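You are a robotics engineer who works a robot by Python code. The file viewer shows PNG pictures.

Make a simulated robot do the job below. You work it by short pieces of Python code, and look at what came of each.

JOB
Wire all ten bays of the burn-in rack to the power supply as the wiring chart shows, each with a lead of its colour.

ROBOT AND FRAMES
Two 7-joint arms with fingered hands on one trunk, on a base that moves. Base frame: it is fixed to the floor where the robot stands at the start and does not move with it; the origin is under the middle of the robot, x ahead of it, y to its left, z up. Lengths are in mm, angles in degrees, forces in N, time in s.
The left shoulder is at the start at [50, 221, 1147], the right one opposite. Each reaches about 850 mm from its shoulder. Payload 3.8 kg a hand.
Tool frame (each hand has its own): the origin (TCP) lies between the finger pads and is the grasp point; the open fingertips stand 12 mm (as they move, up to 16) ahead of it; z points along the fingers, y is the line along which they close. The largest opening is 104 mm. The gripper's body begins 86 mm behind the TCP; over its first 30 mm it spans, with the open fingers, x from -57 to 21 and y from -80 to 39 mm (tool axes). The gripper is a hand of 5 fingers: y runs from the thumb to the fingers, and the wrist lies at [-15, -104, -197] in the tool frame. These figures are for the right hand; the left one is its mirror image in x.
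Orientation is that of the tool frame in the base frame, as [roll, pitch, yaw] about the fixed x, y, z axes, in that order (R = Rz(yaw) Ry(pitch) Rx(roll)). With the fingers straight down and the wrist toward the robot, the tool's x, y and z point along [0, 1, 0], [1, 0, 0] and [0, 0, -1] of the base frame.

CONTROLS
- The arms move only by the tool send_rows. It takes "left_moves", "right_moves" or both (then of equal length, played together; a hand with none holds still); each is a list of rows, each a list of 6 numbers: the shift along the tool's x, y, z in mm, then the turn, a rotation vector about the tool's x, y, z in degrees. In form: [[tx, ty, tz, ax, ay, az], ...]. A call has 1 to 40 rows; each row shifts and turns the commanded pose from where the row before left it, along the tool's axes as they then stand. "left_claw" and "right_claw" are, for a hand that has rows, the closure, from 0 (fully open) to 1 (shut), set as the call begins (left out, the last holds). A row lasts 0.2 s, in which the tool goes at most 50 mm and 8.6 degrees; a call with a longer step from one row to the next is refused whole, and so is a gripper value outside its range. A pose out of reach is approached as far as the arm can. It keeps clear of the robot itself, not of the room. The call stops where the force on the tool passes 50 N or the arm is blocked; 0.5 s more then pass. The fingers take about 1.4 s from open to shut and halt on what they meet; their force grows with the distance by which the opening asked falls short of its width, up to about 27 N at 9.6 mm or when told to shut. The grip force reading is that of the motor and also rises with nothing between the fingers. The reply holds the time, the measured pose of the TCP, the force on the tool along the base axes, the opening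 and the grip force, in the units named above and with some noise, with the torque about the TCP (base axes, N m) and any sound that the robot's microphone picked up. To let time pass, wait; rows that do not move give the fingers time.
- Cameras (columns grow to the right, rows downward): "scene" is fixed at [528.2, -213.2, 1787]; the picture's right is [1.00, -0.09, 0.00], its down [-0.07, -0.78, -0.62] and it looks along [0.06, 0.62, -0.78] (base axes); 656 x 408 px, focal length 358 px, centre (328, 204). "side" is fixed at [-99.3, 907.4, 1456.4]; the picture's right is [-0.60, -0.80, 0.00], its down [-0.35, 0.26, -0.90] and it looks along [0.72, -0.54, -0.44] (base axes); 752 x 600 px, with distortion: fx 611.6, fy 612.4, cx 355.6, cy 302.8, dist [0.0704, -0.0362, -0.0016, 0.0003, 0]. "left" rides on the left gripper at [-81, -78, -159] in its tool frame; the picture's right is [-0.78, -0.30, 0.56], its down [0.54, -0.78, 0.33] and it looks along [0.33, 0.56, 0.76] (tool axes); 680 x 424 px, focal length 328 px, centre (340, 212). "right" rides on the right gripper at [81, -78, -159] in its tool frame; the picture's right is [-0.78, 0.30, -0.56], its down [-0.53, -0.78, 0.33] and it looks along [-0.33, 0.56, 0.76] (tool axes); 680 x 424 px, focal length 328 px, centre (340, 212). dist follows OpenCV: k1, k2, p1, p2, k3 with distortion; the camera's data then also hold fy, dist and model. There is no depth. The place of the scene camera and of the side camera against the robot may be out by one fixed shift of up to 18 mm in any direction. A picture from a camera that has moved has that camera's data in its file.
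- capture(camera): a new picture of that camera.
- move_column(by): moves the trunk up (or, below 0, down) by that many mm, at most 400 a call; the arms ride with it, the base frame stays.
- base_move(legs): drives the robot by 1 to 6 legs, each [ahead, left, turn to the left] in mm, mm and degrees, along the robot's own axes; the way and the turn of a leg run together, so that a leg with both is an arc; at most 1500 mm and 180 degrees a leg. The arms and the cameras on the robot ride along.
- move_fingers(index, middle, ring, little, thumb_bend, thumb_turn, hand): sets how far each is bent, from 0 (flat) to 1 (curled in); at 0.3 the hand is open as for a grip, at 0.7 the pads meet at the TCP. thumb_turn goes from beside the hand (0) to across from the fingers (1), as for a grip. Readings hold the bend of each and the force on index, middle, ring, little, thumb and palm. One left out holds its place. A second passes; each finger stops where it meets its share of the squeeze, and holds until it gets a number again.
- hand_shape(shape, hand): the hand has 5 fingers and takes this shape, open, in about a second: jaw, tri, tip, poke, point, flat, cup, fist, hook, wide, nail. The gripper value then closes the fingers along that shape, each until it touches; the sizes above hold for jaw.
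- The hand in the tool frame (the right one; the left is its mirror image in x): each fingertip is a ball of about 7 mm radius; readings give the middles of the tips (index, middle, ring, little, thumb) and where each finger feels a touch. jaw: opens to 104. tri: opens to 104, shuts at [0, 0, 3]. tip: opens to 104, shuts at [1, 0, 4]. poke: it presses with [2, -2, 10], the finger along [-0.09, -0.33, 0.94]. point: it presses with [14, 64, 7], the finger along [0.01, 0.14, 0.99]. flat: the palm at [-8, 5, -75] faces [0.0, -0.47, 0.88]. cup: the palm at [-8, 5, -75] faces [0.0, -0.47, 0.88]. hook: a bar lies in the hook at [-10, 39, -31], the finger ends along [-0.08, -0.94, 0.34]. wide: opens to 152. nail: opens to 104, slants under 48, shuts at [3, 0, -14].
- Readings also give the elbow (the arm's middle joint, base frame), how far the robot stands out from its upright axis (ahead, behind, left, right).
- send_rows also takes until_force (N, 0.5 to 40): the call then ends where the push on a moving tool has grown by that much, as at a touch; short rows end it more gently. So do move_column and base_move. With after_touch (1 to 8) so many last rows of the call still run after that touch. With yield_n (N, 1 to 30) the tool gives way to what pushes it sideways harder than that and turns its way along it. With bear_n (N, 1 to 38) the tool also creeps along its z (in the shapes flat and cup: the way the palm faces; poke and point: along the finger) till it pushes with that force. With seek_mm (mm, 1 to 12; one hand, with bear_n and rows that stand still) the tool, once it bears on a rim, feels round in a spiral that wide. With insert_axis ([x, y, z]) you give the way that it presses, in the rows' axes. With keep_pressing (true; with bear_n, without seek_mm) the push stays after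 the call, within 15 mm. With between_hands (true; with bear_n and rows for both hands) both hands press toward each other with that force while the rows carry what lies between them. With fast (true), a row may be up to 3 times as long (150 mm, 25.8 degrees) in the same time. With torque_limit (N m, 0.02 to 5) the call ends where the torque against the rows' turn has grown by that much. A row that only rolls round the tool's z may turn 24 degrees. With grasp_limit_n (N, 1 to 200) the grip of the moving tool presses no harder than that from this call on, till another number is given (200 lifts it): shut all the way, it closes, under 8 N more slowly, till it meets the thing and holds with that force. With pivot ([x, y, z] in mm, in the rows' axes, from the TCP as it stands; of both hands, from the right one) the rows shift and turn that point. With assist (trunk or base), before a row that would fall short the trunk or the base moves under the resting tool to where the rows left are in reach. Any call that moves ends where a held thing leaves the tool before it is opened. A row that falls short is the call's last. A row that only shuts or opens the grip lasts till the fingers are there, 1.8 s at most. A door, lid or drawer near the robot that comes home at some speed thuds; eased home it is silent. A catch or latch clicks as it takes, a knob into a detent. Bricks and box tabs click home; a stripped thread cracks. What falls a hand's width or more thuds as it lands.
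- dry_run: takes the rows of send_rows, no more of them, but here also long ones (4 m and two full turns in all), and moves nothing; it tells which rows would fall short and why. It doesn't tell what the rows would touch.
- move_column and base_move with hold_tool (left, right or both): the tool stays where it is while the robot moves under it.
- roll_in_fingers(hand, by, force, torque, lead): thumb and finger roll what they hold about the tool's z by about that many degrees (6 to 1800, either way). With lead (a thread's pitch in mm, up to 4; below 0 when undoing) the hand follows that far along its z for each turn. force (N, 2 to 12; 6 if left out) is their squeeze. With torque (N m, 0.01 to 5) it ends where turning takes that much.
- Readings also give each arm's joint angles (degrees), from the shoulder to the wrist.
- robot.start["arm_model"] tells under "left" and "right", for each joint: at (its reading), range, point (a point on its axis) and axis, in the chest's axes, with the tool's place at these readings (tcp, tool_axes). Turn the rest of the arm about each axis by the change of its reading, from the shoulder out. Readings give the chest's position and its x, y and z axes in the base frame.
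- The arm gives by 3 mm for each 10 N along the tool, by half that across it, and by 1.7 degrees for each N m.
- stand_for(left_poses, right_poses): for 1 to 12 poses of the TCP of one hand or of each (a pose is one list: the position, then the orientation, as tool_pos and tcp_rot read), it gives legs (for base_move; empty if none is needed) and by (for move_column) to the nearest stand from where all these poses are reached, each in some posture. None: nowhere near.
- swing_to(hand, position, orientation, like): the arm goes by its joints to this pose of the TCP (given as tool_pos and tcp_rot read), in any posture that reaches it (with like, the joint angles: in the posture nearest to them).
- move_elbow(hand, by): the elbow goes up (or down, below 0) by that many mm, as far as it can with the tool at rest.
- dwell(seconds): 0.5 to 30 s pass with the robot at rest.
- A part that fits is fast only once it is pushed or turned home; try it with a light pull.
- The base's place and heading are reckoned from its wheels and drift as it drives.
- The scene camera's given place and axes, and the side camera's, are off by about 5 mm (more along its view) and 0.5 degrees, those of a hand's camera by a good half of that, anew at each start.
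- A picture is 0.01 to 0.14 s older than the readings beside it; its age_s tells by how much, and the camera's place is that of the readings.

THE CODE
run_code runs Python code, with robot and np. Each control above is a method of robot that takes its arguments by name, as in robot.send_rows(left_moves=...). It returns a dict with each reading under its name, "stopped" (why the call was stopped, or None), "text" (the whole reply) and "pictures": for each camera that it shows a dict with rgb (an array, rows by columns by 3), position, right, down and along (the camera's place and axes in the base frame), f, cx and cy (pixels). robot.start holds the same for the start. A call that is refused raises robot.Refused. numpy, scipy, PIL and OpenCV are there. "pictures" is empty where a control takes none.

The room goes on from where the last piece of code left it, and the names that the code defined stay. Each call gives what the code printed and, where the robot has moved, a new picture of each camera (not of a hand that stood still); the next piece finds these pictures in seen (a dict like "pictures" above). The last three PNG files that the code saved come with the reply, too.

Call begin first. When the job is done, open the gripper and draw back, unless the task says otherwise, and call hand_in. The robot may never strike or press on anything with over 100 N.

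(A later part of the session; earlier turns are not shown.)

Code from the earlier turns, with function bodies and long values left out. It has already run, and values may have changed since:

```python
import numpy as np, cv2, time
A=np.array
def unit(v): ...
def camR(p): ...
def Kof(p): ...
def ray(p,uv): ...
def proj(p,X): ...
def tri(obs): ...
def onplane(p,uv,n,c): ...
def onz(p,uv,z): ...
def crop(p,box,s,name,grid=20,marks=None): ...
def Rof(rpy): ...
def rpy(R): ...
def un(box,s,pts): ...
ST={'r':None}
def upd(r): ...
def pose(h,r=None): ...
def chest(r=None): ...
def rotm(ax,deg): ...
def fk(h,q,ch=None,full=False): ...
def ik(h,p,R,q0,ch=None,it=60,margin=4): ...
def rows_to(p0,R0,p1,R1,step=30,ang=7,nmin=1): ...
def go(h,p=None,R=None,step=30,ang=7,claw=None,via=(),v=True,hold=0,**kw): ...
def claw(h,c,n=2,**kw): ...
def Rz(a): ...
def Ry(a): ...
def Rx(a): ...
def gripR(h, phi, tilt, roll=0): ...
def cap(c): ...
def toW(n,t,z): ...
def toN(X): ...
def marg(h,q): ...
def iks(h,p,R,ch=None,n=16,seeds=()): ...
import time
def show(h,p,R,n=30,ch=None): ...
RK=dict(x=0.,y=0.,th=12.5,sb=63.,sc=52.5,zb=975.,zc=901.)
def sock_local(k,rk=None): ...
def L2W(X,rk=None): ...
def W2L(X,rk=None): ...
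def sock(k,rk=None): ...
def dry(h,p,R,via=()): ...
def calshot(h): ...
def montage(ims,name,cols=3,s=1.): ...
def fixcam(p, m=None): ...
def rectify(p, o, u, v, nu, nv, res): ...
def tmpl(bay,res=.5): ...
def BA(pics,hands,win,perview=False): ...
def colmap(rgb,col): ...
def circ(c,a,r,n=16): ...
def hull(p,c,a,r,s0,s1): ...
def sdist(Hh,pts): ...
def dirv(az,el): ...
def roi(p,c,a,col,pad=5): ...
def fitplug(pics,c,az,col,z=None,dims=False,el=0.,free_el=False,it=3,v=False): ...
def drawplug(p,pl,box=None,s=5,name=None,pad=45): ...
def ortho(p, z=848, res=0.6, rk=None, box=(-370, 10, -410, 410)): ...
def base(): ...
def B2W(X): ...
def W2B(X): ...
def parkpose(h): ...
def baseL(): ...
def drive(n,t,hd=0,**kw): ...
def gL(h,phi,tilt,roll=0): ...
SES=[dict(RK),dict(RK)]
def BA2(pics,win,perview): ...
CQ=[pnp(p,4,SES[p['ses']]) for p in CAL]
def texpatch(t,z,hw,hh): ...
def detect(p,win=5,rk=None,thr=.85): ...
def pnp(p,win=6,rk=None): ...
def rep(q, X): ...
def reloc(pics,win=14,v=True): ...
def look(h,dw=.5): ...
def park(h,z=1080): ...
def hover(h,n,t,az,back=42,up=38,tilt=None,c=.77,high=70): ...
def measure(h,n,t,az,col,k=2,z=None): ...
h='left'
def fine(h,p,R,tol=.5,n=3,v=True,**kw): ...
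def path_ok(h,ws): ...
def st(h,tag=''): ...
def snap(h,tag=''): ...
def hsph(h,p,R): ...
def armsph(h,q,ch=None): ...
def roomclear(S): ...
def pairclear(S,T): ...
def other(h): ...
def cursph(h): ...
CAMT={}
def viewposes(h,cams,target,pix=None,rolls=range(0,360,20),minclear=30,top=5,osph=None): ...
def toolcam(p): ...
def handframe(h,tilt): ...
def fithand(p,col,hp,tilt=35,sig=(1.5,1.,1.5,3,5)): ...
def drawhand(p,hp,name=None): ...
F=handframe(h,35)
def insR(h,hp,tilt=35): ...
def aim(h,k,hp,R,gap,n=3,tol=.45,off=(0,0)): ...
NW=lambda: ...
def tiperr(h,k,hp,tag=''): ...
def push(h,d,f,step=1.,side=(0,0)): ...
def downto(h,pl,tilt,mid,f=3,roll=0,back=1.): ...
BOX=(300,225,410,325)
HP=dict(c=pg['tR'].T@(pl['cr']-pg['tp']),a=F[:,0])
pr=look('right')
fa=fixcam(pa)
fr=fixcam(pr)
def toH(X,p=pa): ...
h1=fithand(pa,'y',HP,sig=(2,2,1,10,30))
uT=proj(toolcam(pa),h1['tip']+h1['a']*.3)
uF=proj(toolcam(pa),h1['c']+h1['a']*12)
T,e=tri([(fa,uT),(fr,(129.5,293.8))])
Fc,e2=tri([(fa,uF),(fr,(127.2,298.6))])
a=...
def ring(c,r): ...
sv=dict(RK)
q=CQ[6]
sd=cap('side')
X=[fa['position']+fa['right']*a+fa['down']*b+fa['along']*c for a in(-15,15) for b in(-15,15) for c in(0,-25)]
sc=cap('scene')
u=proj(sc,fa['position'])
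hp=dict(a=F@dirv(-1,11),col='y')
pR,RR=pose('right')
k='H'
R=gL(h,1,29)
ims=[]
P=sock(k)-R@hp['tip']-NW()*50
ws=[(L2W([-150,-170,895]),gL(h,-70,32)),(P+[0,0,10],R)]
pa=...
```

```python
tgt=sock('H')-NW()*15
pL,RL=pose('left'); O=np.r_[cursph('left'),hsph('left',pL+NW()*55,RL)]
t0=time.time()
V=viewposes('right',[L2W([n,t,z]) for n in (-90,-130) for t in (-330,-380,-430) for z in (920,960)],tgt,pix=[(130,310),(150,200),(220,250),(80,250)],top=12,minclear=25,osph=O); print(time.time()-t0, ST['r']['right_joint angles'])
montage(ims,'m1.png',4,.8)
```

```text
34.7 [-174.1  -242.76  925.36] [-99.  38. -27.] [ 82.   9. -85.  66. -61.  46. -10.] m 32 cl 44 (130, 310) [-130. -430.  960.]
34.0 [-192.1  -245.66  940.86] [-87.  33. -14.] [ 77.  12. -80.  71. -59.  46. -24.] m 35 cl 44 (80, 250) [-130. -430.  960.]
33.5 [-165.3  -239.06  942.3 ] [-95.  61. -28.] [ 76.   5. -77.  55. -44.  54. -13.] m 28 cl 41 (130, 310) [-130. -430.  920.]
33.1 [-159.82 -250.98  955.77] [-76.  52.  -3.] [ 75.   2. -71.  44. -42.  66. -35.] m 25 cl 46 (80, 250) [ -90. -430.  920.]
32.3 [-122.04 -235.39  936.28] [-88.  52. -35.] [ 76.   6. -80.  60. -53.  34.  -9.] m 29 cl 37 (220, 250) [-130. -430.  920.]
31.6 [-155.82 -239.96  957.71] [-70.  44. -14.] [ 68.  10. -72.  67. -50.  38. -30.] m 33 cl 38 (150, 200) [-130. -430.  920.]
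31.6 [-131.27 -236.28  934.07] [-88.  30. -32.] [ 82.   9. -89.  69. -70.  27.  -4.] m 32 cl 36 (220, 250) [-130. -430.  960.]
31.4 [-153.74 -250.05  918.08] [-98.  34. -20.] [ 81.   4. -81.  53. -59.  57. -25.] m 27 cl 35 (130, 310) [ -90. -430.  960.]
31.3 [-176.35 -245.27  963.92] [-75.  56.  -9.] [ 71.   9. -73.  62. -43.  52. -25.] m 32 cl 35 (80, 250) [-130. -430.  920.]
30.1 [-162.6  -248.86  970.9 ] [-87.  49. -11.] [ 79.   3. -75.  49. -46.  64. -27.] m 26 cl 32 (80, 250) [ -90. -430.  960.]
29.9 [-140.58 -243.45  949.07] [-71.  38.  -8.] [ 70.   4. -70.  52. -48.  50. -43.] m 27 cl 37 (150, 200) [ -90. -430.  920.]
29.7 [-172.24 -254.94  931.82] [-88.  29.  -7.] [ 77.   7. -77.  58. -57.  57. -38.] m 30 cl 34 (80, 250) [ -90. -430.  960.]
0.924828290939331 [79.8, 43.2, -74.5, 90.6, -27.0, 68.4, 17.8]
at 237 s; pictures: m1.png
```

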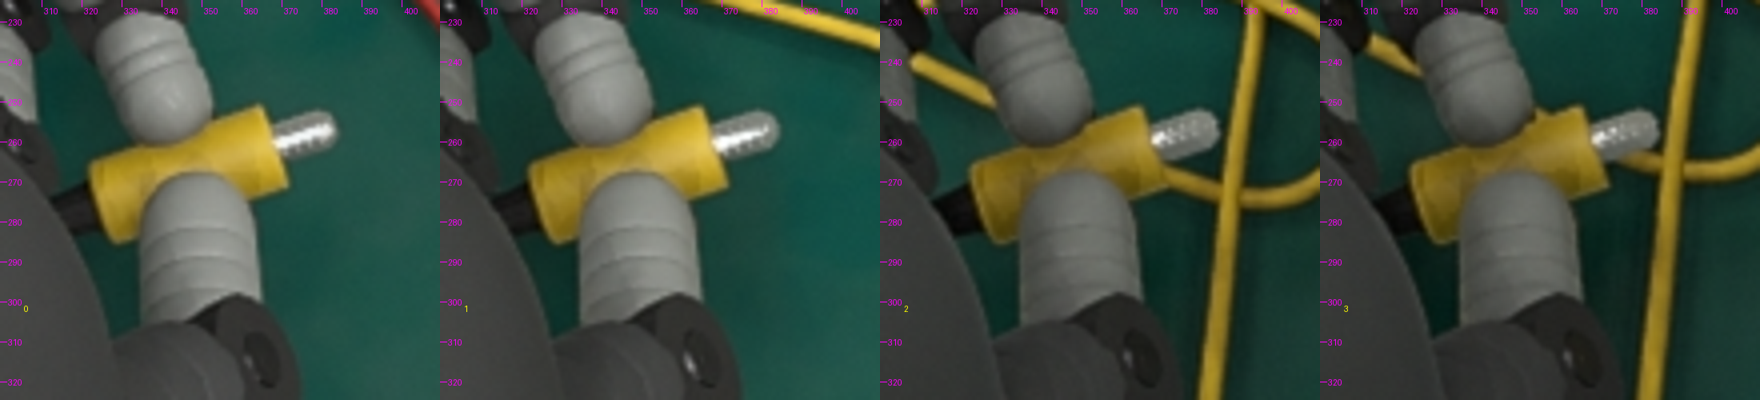

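```python
o=V[3]; ws=[(o[1]+Rz(RK['th'])@[0,-120,30],o[2]),(o[1],o[2])]
if path_ok('right',ws): go('right',*ws[1],via=ws[:1],step=20)
q,e=aim(h,k,hp,R,50,n=2)
p0,R0=pose(h); go(h,p0+Rz(RK['th'])@(A([38,0,0])-e),R0,step=6,hold=1); st(h)
def obs(k,hp,h='left',s=8):
    pa=look(h); pr=cap(other(h)); qr=pnp(pr); qa=pnp(pa)
    tipW=qa['position']+camR(qa)@(CAMT[h][1].T@(hp['tip']-CAMT[h][0])); aW=camR(qa)@CAMT[h][1].T@hp['a']
    print('own n',qa['n'],'obs n',qr['n'],'tip',W2L(tipW)-sock_local(k),'F',A(ST['r'][h+'_ft_force'])@Rz(RK['th']))
    u=proj(qr,sock(k)); im=drawplug(qr,dict(c=tipW-21*aW,a=aW),box=(u[0]-40,u[1]-40,u[0]+40,u[1]+30),s=s)
    return qa,qr,im,drawhand(pa,hp)
qa,qr,i1,i2=obs(k,hp); montage([i1,i2],'m1.png',2)
```

```text
right at [628.8 159.3 956.5] err [ 0.15 -1.09  0.73] 0.5 F [-0.7, -0.3, 0.1] w 15.2 
aim 13 tip err [-0.75  2.5  -1.  ]
aim 13 tip err [-0.45  0.03 -0.03]
left at [713.7 359.6 874.4] err [-1.11 -0.07 -1.03] 0.1 F [-0.1, -0.9, -0.2] w 2.9 
 L [-29.08 -78.27 874.4 ] F [-0.31 -0.85 -0.2 ] w 2.9 g 10.5 ff [10.4, 0.0, 0.0, 0.0, 10.2, 0.1] tips [-5.0, 7.8, -13.5] [-4.4, -11.9, -14.8] touch [[-3.9, 4.5, -9.3], None, None, None, [-3.0, -6.5, -8.6]]  
own n 9 obs n 12 tip [-11.82   0.14  -0.11] F [-0.36 -1.04 -0.4 ]
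at 245 s; pictures: scene, right, left, side, m1.png
```

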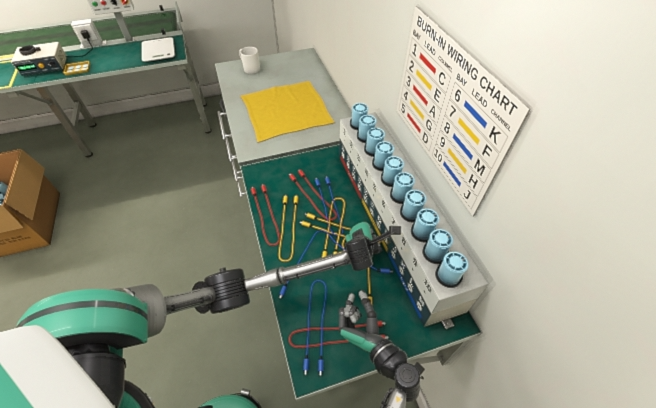

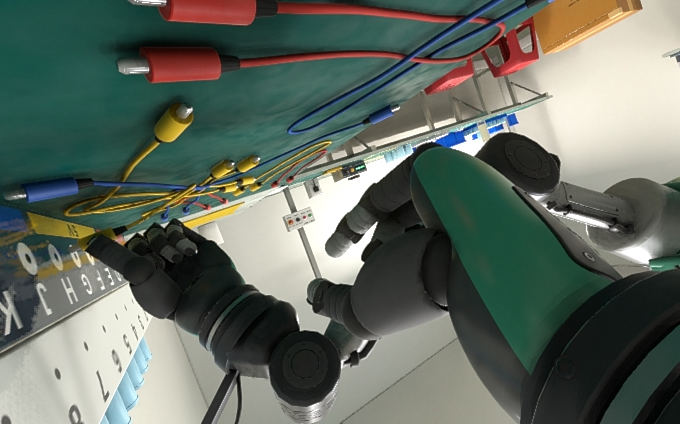

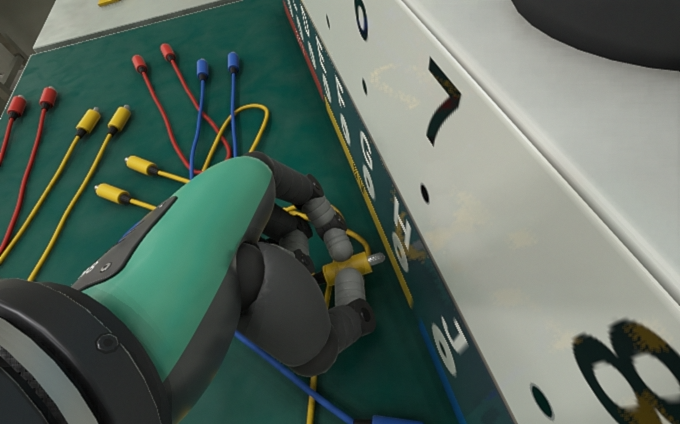

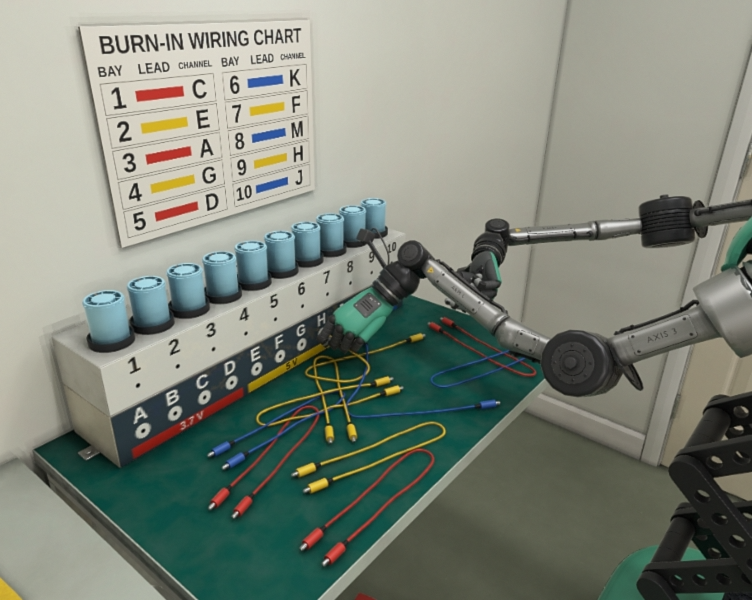

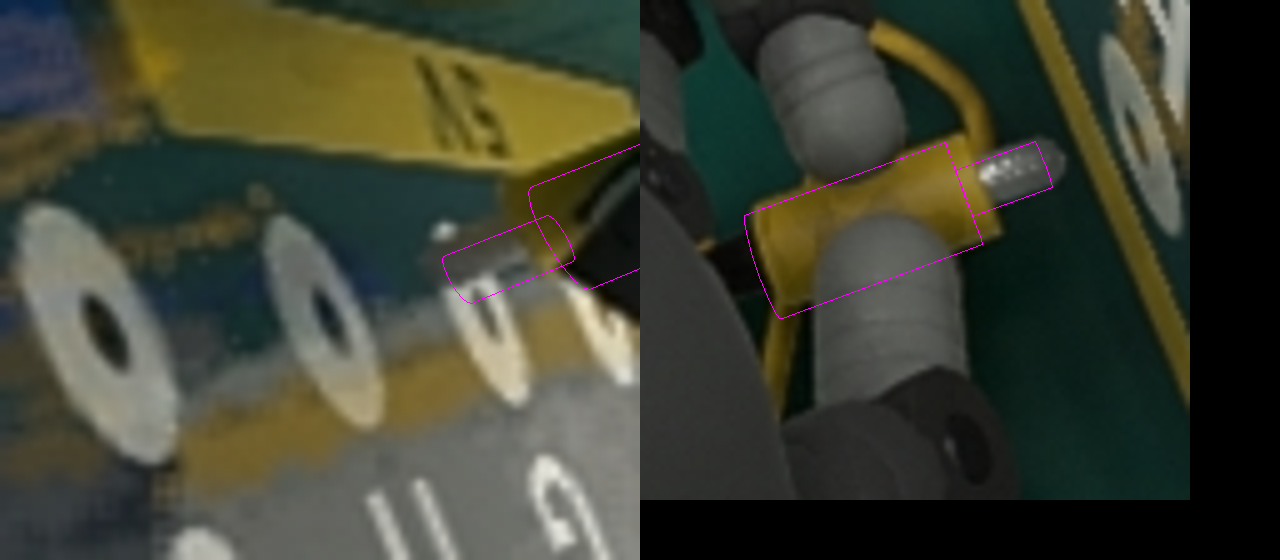

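```python
u=proj(qr,sock(k)); b0=A([int(round(u[0]-40)),int(round(u[1]-40))])
uo=b0+A([430,266])/8-.5; ua=A(BOX[:2])+A([424,156])/5-.5
T,e=tri([(qa,ua),(qr,uo)]); print(W2L(T)-sock_local(k),e)
tipT=CAMT[h][0]+CAMT[h][1]@camR(qa).T@(T-qa['position']); print(F.T@tipT,F.T@hp['tip'])
hp['c']=hp['c']+tipT-hp['tip']; hp['tip']=tipT
e=W2L(T)-sock_local(k)
p0,R0=pose(h); go(h,p0+Rz(RK['th'])@(A([-4,0,0])-e),R0,step=2,hold=1); st(h)
qa,qr,i1,i2=obs(k,hp); montage([i1,i2],'m1.png',2)
```

```text
[-8.86  1.55 -2.44] [0.44 0.44]
[19.11 -2.6  11.1 ] [15.89 -3.95 13.11]
left at [719.8 359.3 878. ] err [ 0.91 -0.07  0.96] 0.1 F [-0.2, 0.1, -0.2] w 2.9 
 L [-23.24 -80.04 878.  ] F [-0.17  0.15 -0.2 ] w 2.9 g 10.5 ff [10.4, 0.1, 0.1, 0.1, 10.2, 0.0] tips [-5.0, 7.8, -13.5] [-4.4, -11.9, -14.8] touch [[-4.1, 4.1, -9.6], None, None, None, [-3.1, -7.2, -8.1]]  
own n 8 obs n 10 tip [-4.25 -0.4   0.51] F [-0.19  0.05  0.6 ]
at 247 s; pictures: scene, left, side, m1.png
```

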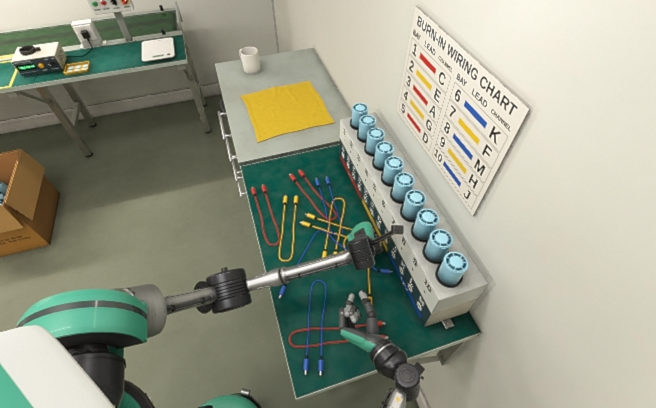

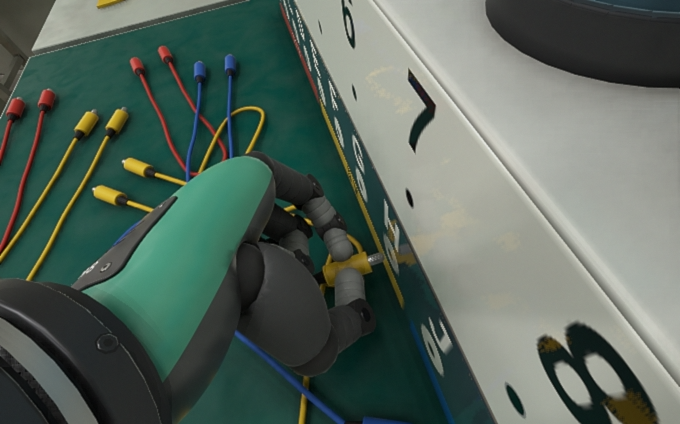

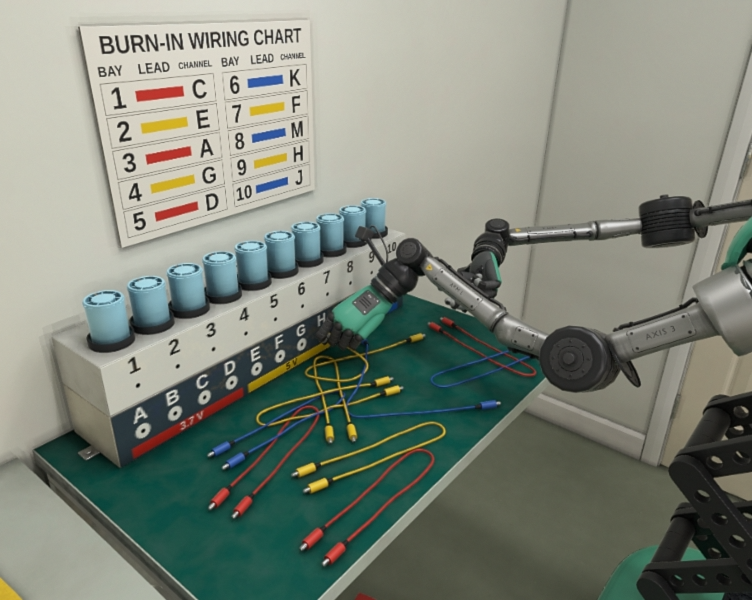

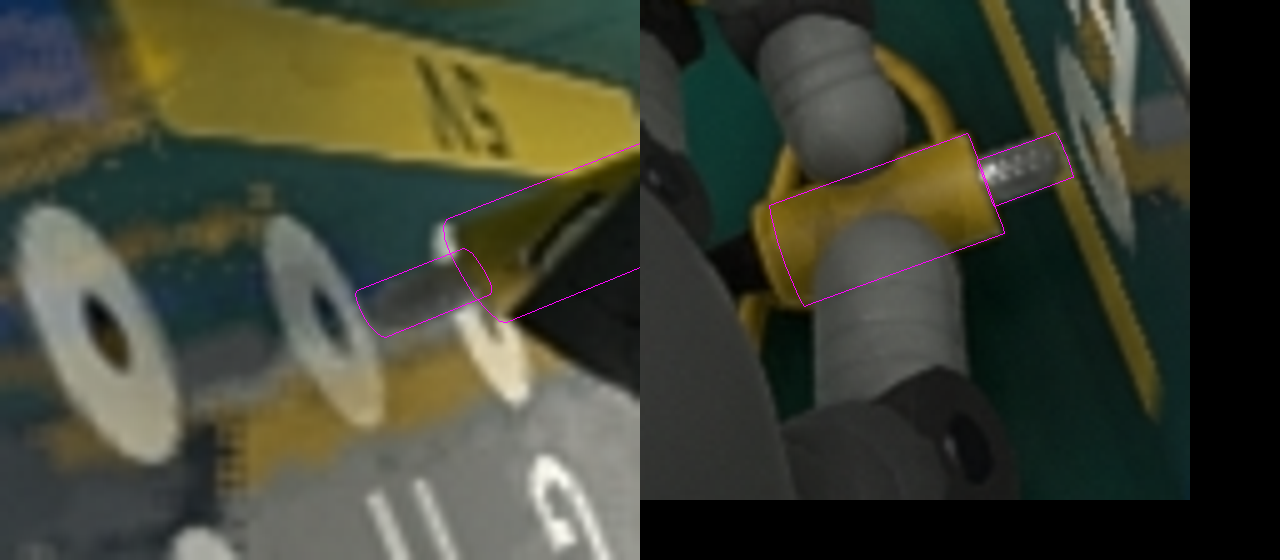

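```python
out=[]
r=push(h,7,4,side=(.3,-.5)); print(r['text'][-250:]); qa,qr,i1,i2=obs(k,hp); out+=[i1,i2]
montage(out,'m1.png',2)
```

```text
push L [-18.34 -80.23 876.2 ] F [-2.21  0.65  0.1 ] w 3.3 g 10.6 ff [10.8, 0.1, 0.0, 0.1, 10.3, 0.1] tips [-5.0, 7.8, -13.5] [-4.4, -11.9, -14.8] touch [[-5.1, 4.0, -9.9], None, None, None, [-2.9, -7.1, -8.2]]  
left (down, up): [-229.0, 227.0]
robot x, y, heading: [129.3, -172.1, 13.6]
stands out: [714.0, 340.0, 429.0, 318.0]
chest position: [136.9, -168.6, 1155.8]
chest axes: [[0.9636, 0.2302, -0.1361], [-0.2324, 0.9726, -0.0001], [0.1324, 0.0318, 0.9907]]
own n 0 obs n 9 tip [ 2.96 -2.87 -1.55] F [0.56 0.58 1.3 ]
at 253 s; pictures: scene, left, side, m1.png
```

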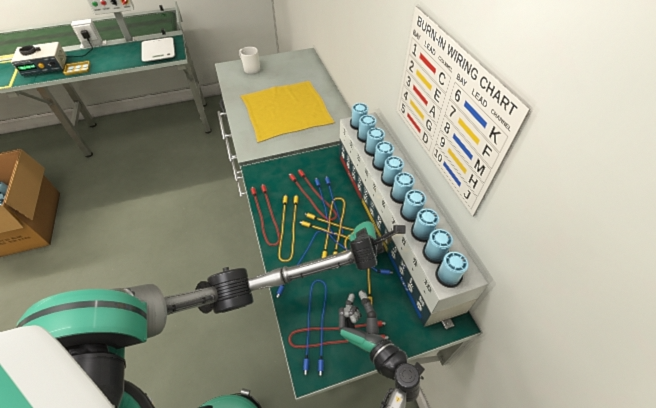

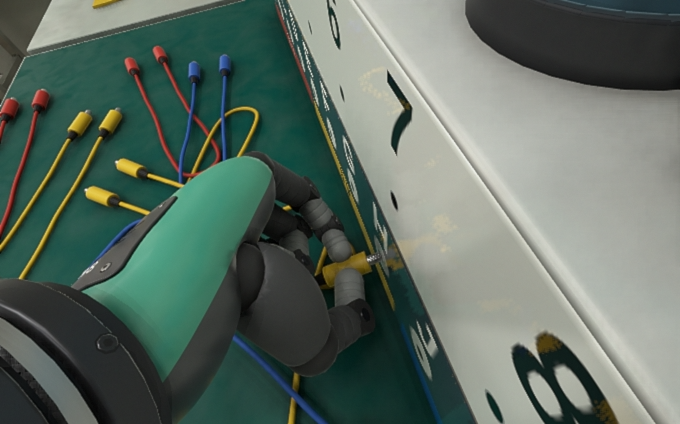

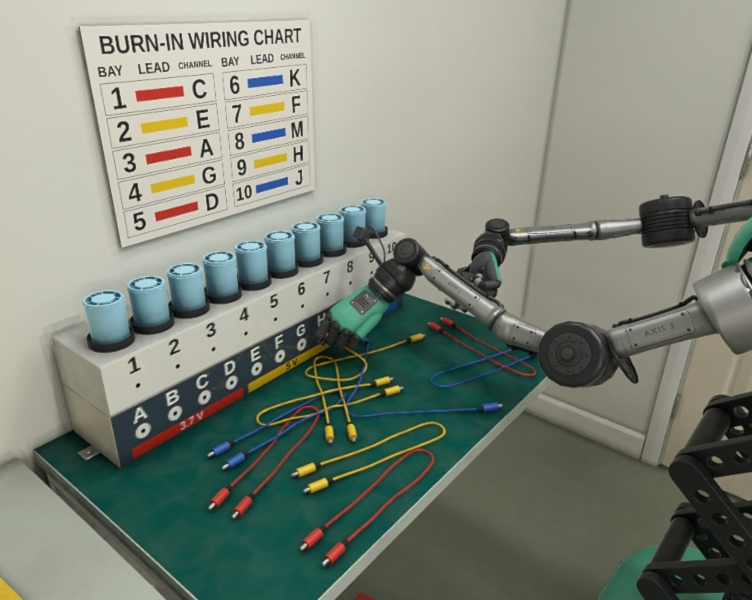

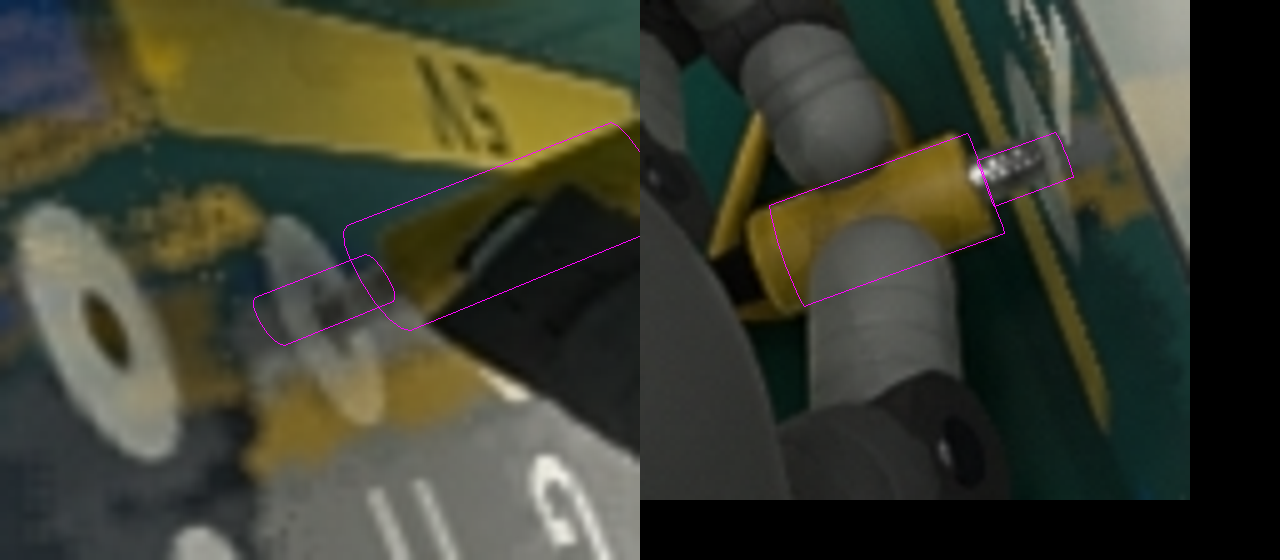

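```python
out=[]
r=push(h,5,7,side=(0,.7)); print(r['text'][-150:]); qa,qr,i1,i2=obs(k,hp); out+=[i1,i2]; st(h)
montage(out,'m1.png',2)
```

```text
push L [-14.41 -80.59 877.7 ] F [-5.6   0.26  0.  ] w 2.6 g 23.8 ff [21.9, 0.0, 0.1, 0.1, 21.5, 0.1] tips [-4.0, 7.6, -13.3] [-2.9, -11.9, -13.9] touch [[-0.6, 3.6, -8.0], None, None, None, [-0.1, -6.9, -6.8]]  
0, 429.0, 318.0]
chest position: [135.3, -169.7, 1156.5]
chest axes: [[0.9637, 0.2302, -0.1355], [-0.2323, 0.9726, -0.0001], [0.1317, 0.0315, 0.9908]]
own n 0 obs n 9 tip [ 6.45 -1.48  0.59] F [-5.75 -0.32 -0.3 ]
 L [-14.33 -80.72 877.7 ] F [-5.75 -0.32 -0.3 ] w 2.6 g 24.2 ff [22.1, 0.0, 0.0, 0.1, 21.4, 0.0] tips [-4.0, 7.6, -13.3] [-2.9, -11.9, -13.9] touch [[0.2, 3.8, -7.1], None, None, None, [0.4, -6.7, -7.6]]
at 257 s; pictures: scene, left, side, m1.png
```

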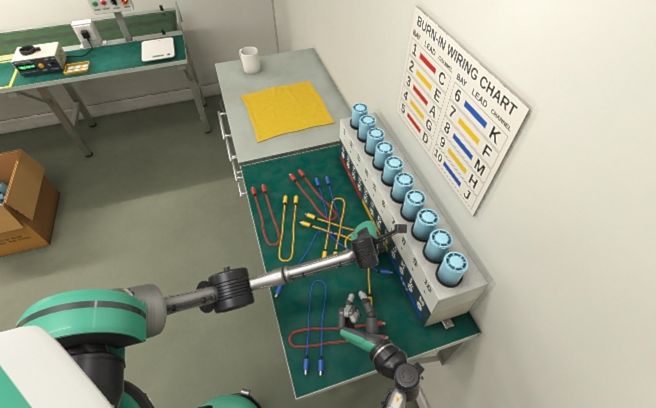

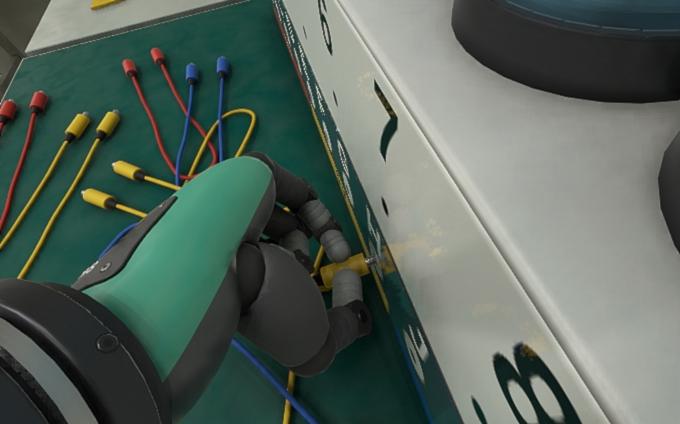

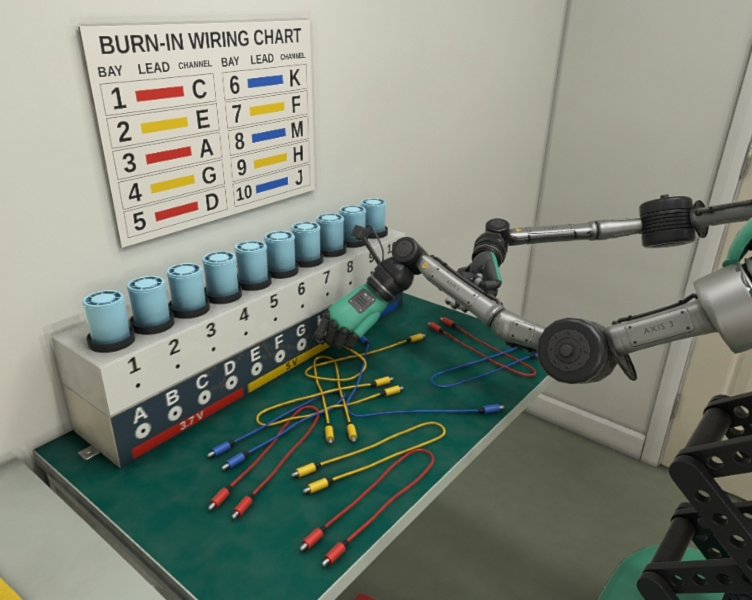

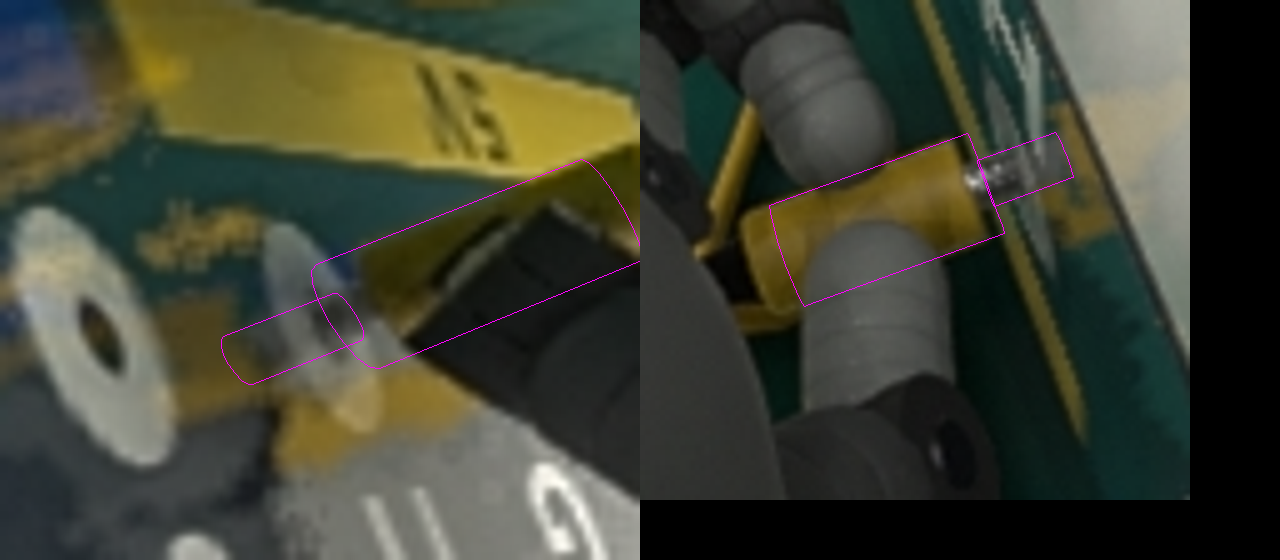

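```python
out=[]
r=push(h,6,7,step=.75); print({a:b for a,b in r.items() if 'sound' in a or 'hear' in a}, r['text'][-150:]); qa,qr,i1,i2=obs(k,hp); out+=[i1,i2]; st(h)
montage(out,'m1.png',2)
```

```text
left at [731.8 361.6 877.4] err [-2.62 -0.65 -0.3 ] 0.1 F [-2.1, -1.5, 2.0] w 2.3 STOP stopped in row 8 (left hand): the force on the tool changed by as much as was asked; the commanded pose now lies on the row's line, as far along as the tool got
push L [-11.04 -80.71 877.4 ] F [-2.4  -0.95  2.  ] w 2.3 g 24.0 ff [22.8, 0.0, 0.0, 0.0, 22.8, 0.0] tips [-4.0, 7.6, -13.3] [-2.3, -12.3, -13.8] touch [[-1.0, 4.6, -9.4], None, None, None, [0.6, -6.8, -7.2]] stopped in row 8 (left hand): the force on the tool changed by as much as was asked; the c 
{}  row 8 (left hand): the force on the tool changed by as much as was asked; the commanded pose now lies on the row's line, as far along as the tool got
own n 0 obs n 8 tip [ 9.16 -1.54  0.57] F [-4.66 -1.72  0.7 ]
 L [-10.99 -80.52 877.5 ] F [-4.66 -1.72  0.7 ] w 2.0 g 23.9 ff [22.3, 0.1, 0.0, 0.0, 23.0, 0.1] tips [-4.0, 7.6, -13.3] [-2.3, -12.3, -13.8] touch [[-0.5, 4.2, -8.9], None, None, None, [1.4, -6.1, -6.7]]
at 261 s; pictures: scene, left, side, m1.png
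```

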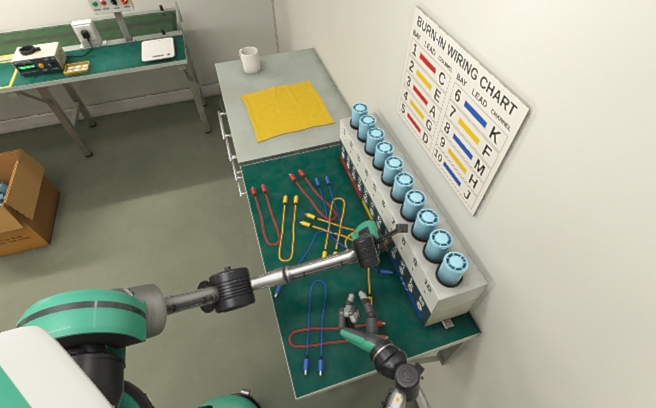

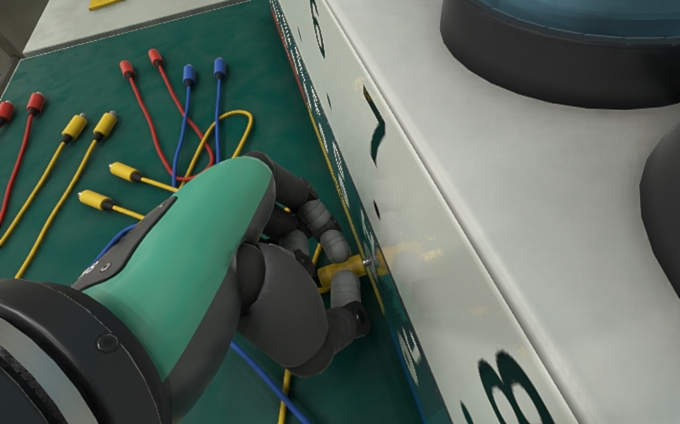

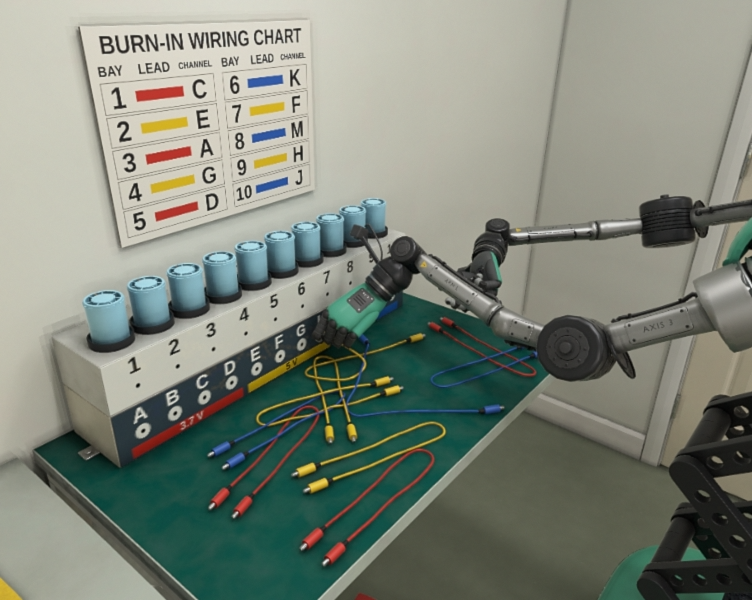

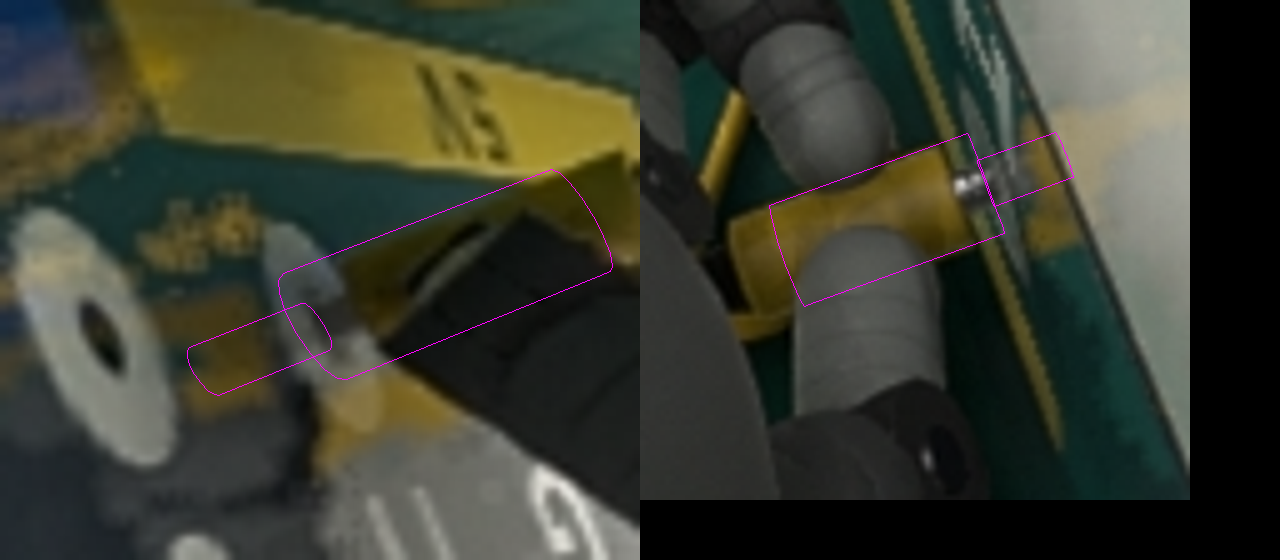

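```python
def bear(h,f,n=12,**kw):
    ax=[float(v) for v in pose(h)[1].T@NW()]
    r=upd(robot.send_rows(**{h+'_moves':[[0]*6]*n},bear_n=f,insert_axis=ax,**kw)); st(h,'bear')
    tx=r['text'].split('\n'); print([l for l in tx if not any(l.startswith(s) for s in ('left','right','time','trunk','robot x','stands','chest'))]); return r
out=[]
r=bear(h,14,yield_n=2); qa,qr,i1,i2=obs(k,hp); out+=[i1,i2]; st(h)
montage(out,'m1.png',2)
```

```text
bear L [ -5.73 -78.84 878.9 ] F [-11.84  -1.17   1.8 ] w 1.9 g 23.7 ff [23.3, 0.0, 0.1, 0.1, 23.9, 0.0] tips [-4.0, 7.6, -13.3] [0.7, -12.6, -14.3] touch [[-0.9, 2.3, -9.0], None, None, None, [1.3, -7.1, -8.6]]  
[]
own n 0 obs n 6 tip [11.89 -1.2   1.22] F [-11.13  -0.83   1.1 ]
 L [ -5.63 -78.87 879.  ] F [-11.13  -0.83   1.1 ] w 1.9 g 24.7 ff [23.1, 0.1, 0.1, 0.0, 23.7, 0.1] tips [-4.0, 7.6, -13.3] [0.7, -12.6, -14.3] touch [[-1.0, 3.4, -9.3], None, None, None, [1.4, -7.6, -8.1]]
at 264 s; pictures: scene, left, side, m1.png
```

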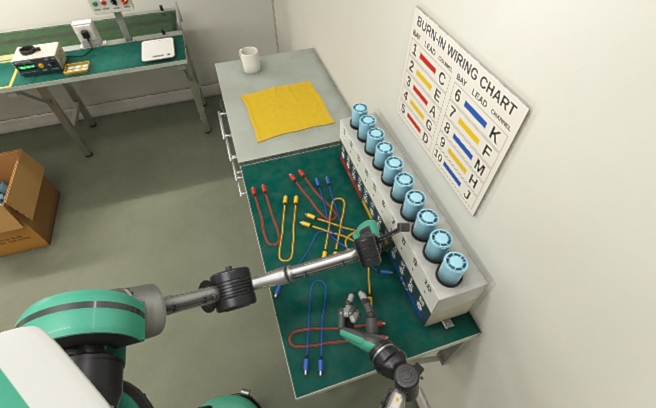

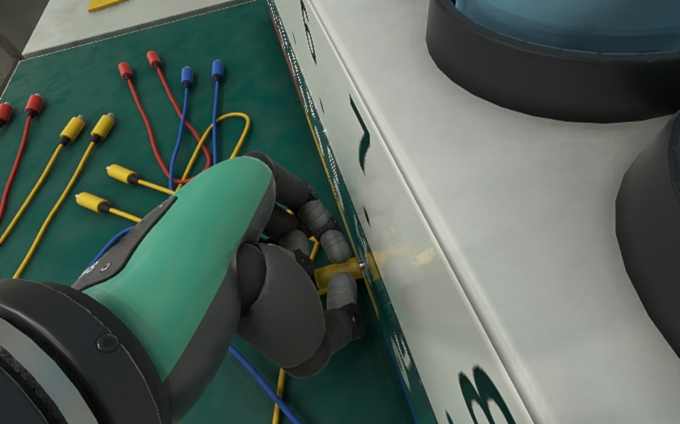

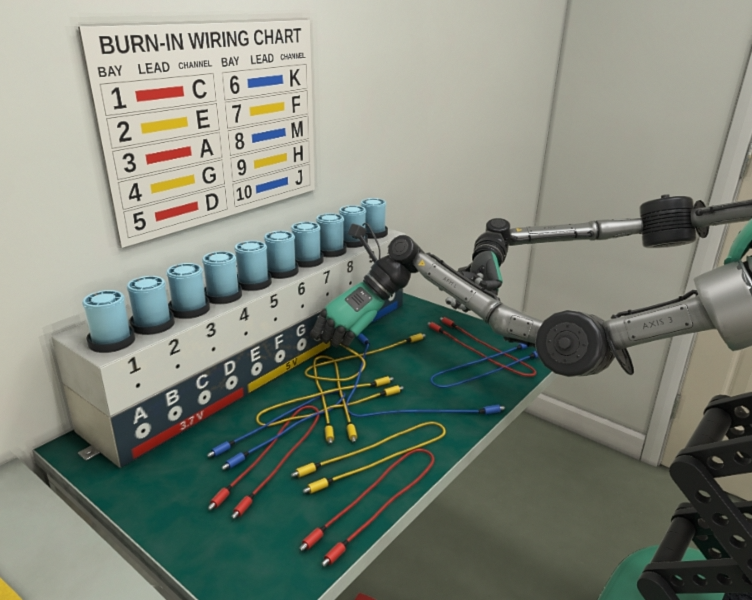

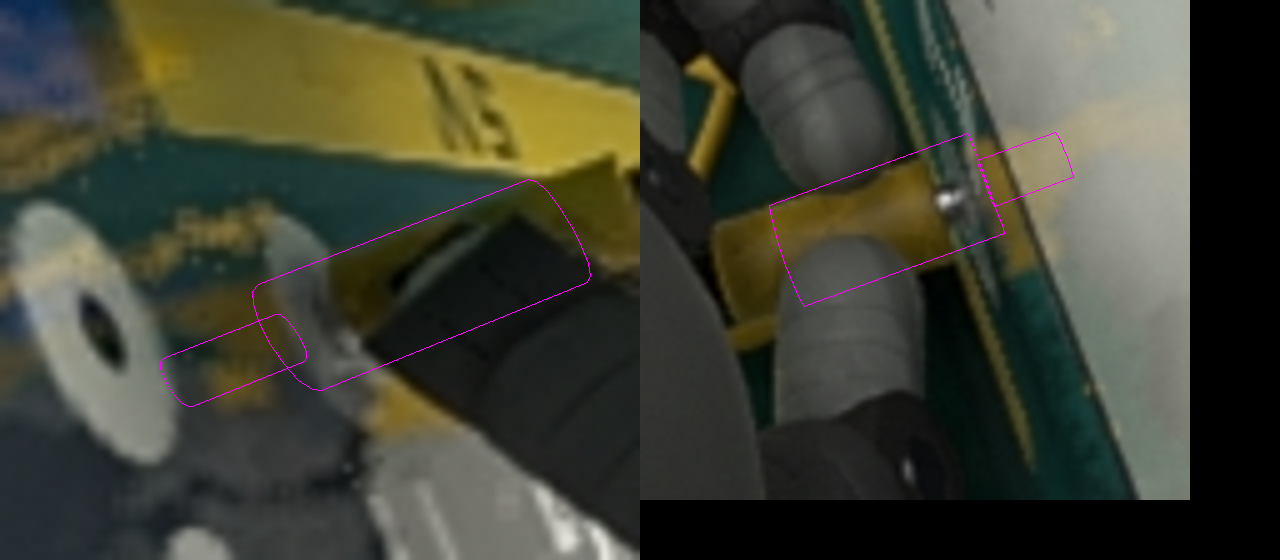

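```python
out=[]
p0,R0=pose(h); go(h,p0-NW()*3.5,R0,step=1,hold=2); st(h)
claw(h,.77,n=3); st(h)
p0,R0=pose(h); go(h,p0-NW()*25+[0,0,25],R0,step=6,hold=1); st(h)
qa,qr,i1,i2=obs(k,hp)
seat=dict(c=sock(k)-NW()*12,a=NW())
u=proj(qr,sock(k))
montage([drawplug(qr,seat,box=(u[0]-30,u[1]-45,u[0]+60,u[1]+25),s=9),drawplug(qa,seat,pad=40,s=8)],'m1.png',2)
```

```text
left at [736.5 364.7 878.8] err [ 3.3   0.85 -0.2 ] 0.2 F [-3.8, -1.0, 1.8] w 1.7 
 L [ -5.73 -78.84 878.8 ] F [-3.93 -0.05  1.8 ] w 1.7 g 24.3 ff [23.5, 0.1, 0.0, 0.0, 23.2, 0.0] tips [-3.8, 6.6, -12.7] [0.7, -12.6, -14.3] touch [[-0.7, 3.1, -9.4], None, None, None, [1.4, -8.6, -7.8]]  
 L [ -5.73 -78.84 878.9 ] F [0.95 0.07 0.1 ] w 24.2 g 0.1 ff [0.0, 0.1, 0.1, 0.0, 0.0, 0.1] tips [-1.5, 20.3, -12.5] [-2.1, -19.6, -14.8] touch [None, None, None, None, None]  
left at [710.8 359.2 901.6] err [-1.44  0.55 -2.3 ] 0.1 F [-0.3, 0.3, 0.6] w 24.2 
 L [-31.99 -77.96 901.6 ] F [-0.22  0.36  0.6 ] w 24.2 g 0.1 ff [0.0, 0.0, 0.1, 0.1, 0.0, 0.0] tips [-1.5, 20.3, -12.5] [-2.1, -19.6, -14.8] touch [None, None, None, None, None]  
own n 11 obs n 13 tip [-12.86   1.23  25.9 ] F [-0.22 -0.05 -0.6 ]
at 270 s; pictures: scene, left, side, m1.png
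```

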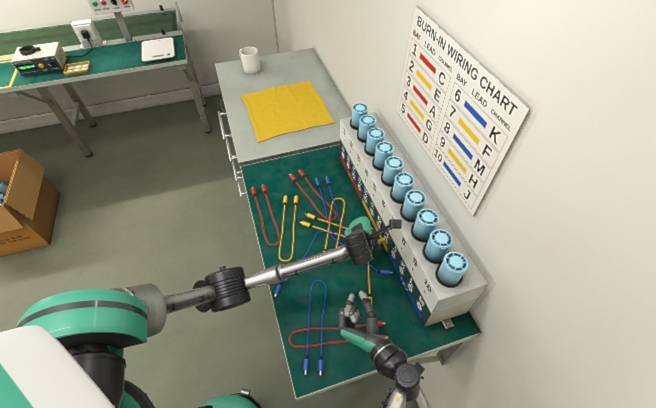

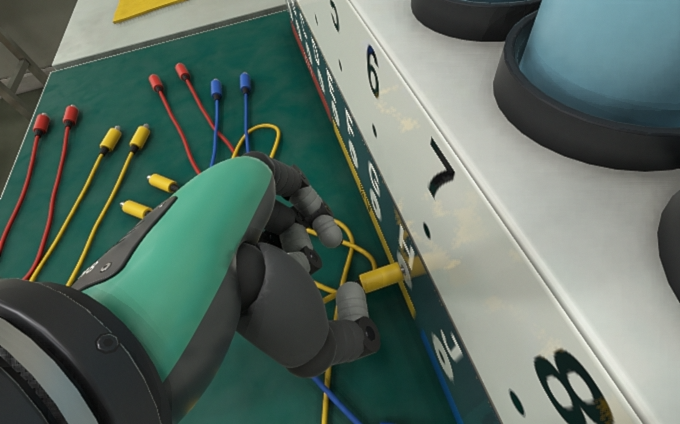

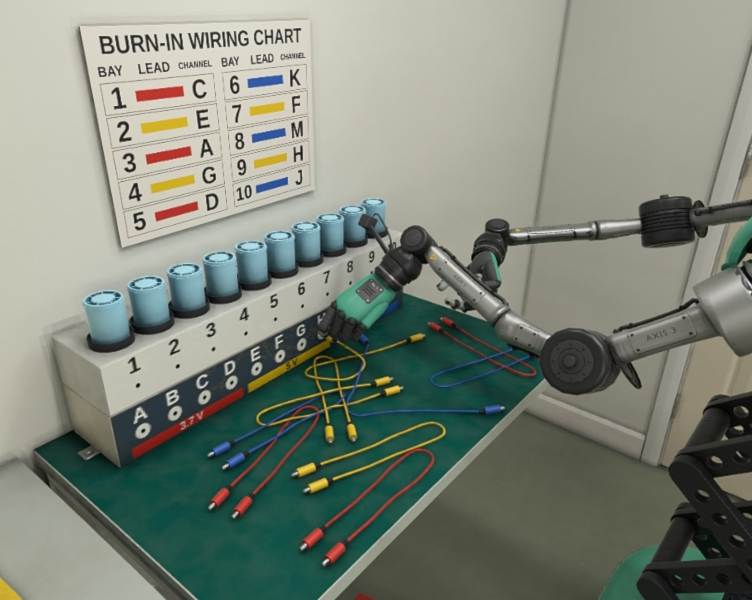

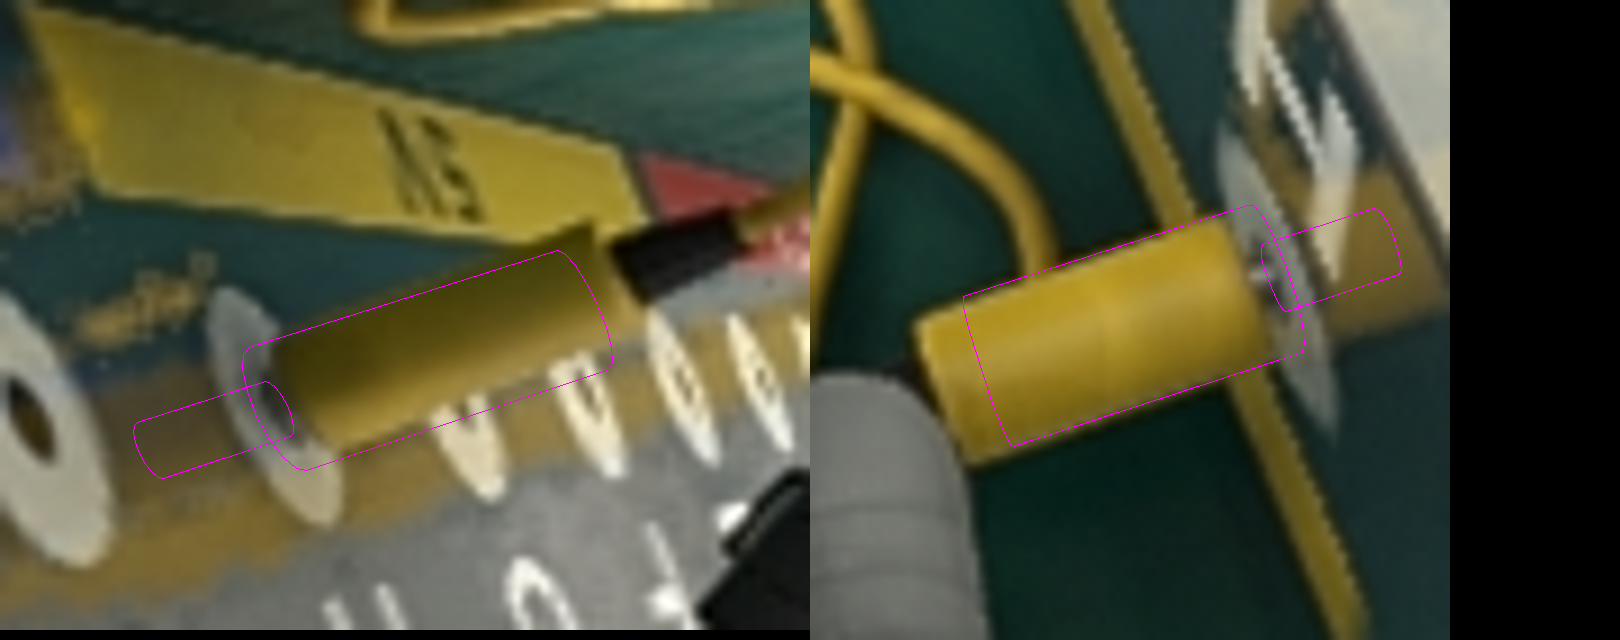

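```python
p0,R0=pose(h); go(h,p0-NW()*15+[0,0,20],gL(h,0,35),step=8,v=False)
upd(robot.hand_shape(shape='tip',hand='left')); claw(h,.77)
def servo(h,pt,target,R,n=3,tol=.5,step=4):
    # bring the tool point pt to target (rack frame), checked by landmarks
    for i in range(n):
        p=look(h,.5); q=pnp(p)
        X=q['position']+camR(q)@(CAMT[h][1].T@(pt-CAMT[h][0])); e=W2L(X)-target
        print('servo',q['n'],e)
        if np.linalg.norm(e)<tol or i==n-1: break
        p0,R0=pose(h); r=go(h,p0-Rz(RK['th'])@e,R,step=step,hold=1,v=False)
        if r['stopped']: break
    return q,e
R=gL(h,0,35); MID=A([-.5,-.8,3.4])
T=sock_local(k)+[-19,0,-2.3]
go(h,L2W(T+[0,0,25])-R@MID,R,step=8,v=False)
go(h,L2W(T)-R@MID,R,step=4,v=False); st(h)
q,e=servo(h,MID,T,R)
qa,qr,i1,i2=obs(k,hp)
u=proj(qr,sock(k))
montage([drawplug(qr,seat,box=(u[0]-30,u[1]-45,u[0]+60,u[1]+25),s=9),drawplug(qa,seat,pad=40,s=8)],'m1.png',2)
```

```text
L [-20.37 -79.31 889.  ] F [0.1  0.39 0.7 ] w 23.8 g 0.1 ff [0.0, 0.0, 0.0, 0.0, 0.0, 0.0] tips [0.2, 19.1, 4.4] [0.3, -20.3, 3.2] touch [None, None, None, None, None]  
servo 13 [-0.27  1.68  1.98]
servo 13 [-0.63 -0.28  0.49]
servo 13 [-0.16 -0.01 -1.07]
own n 13 obs n 10 tip [-2.37 -1.83 10.04] F [ 0.36 -0.61  0.1 ]
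at 281 s; pictures: scene, left, side, m1.png
```

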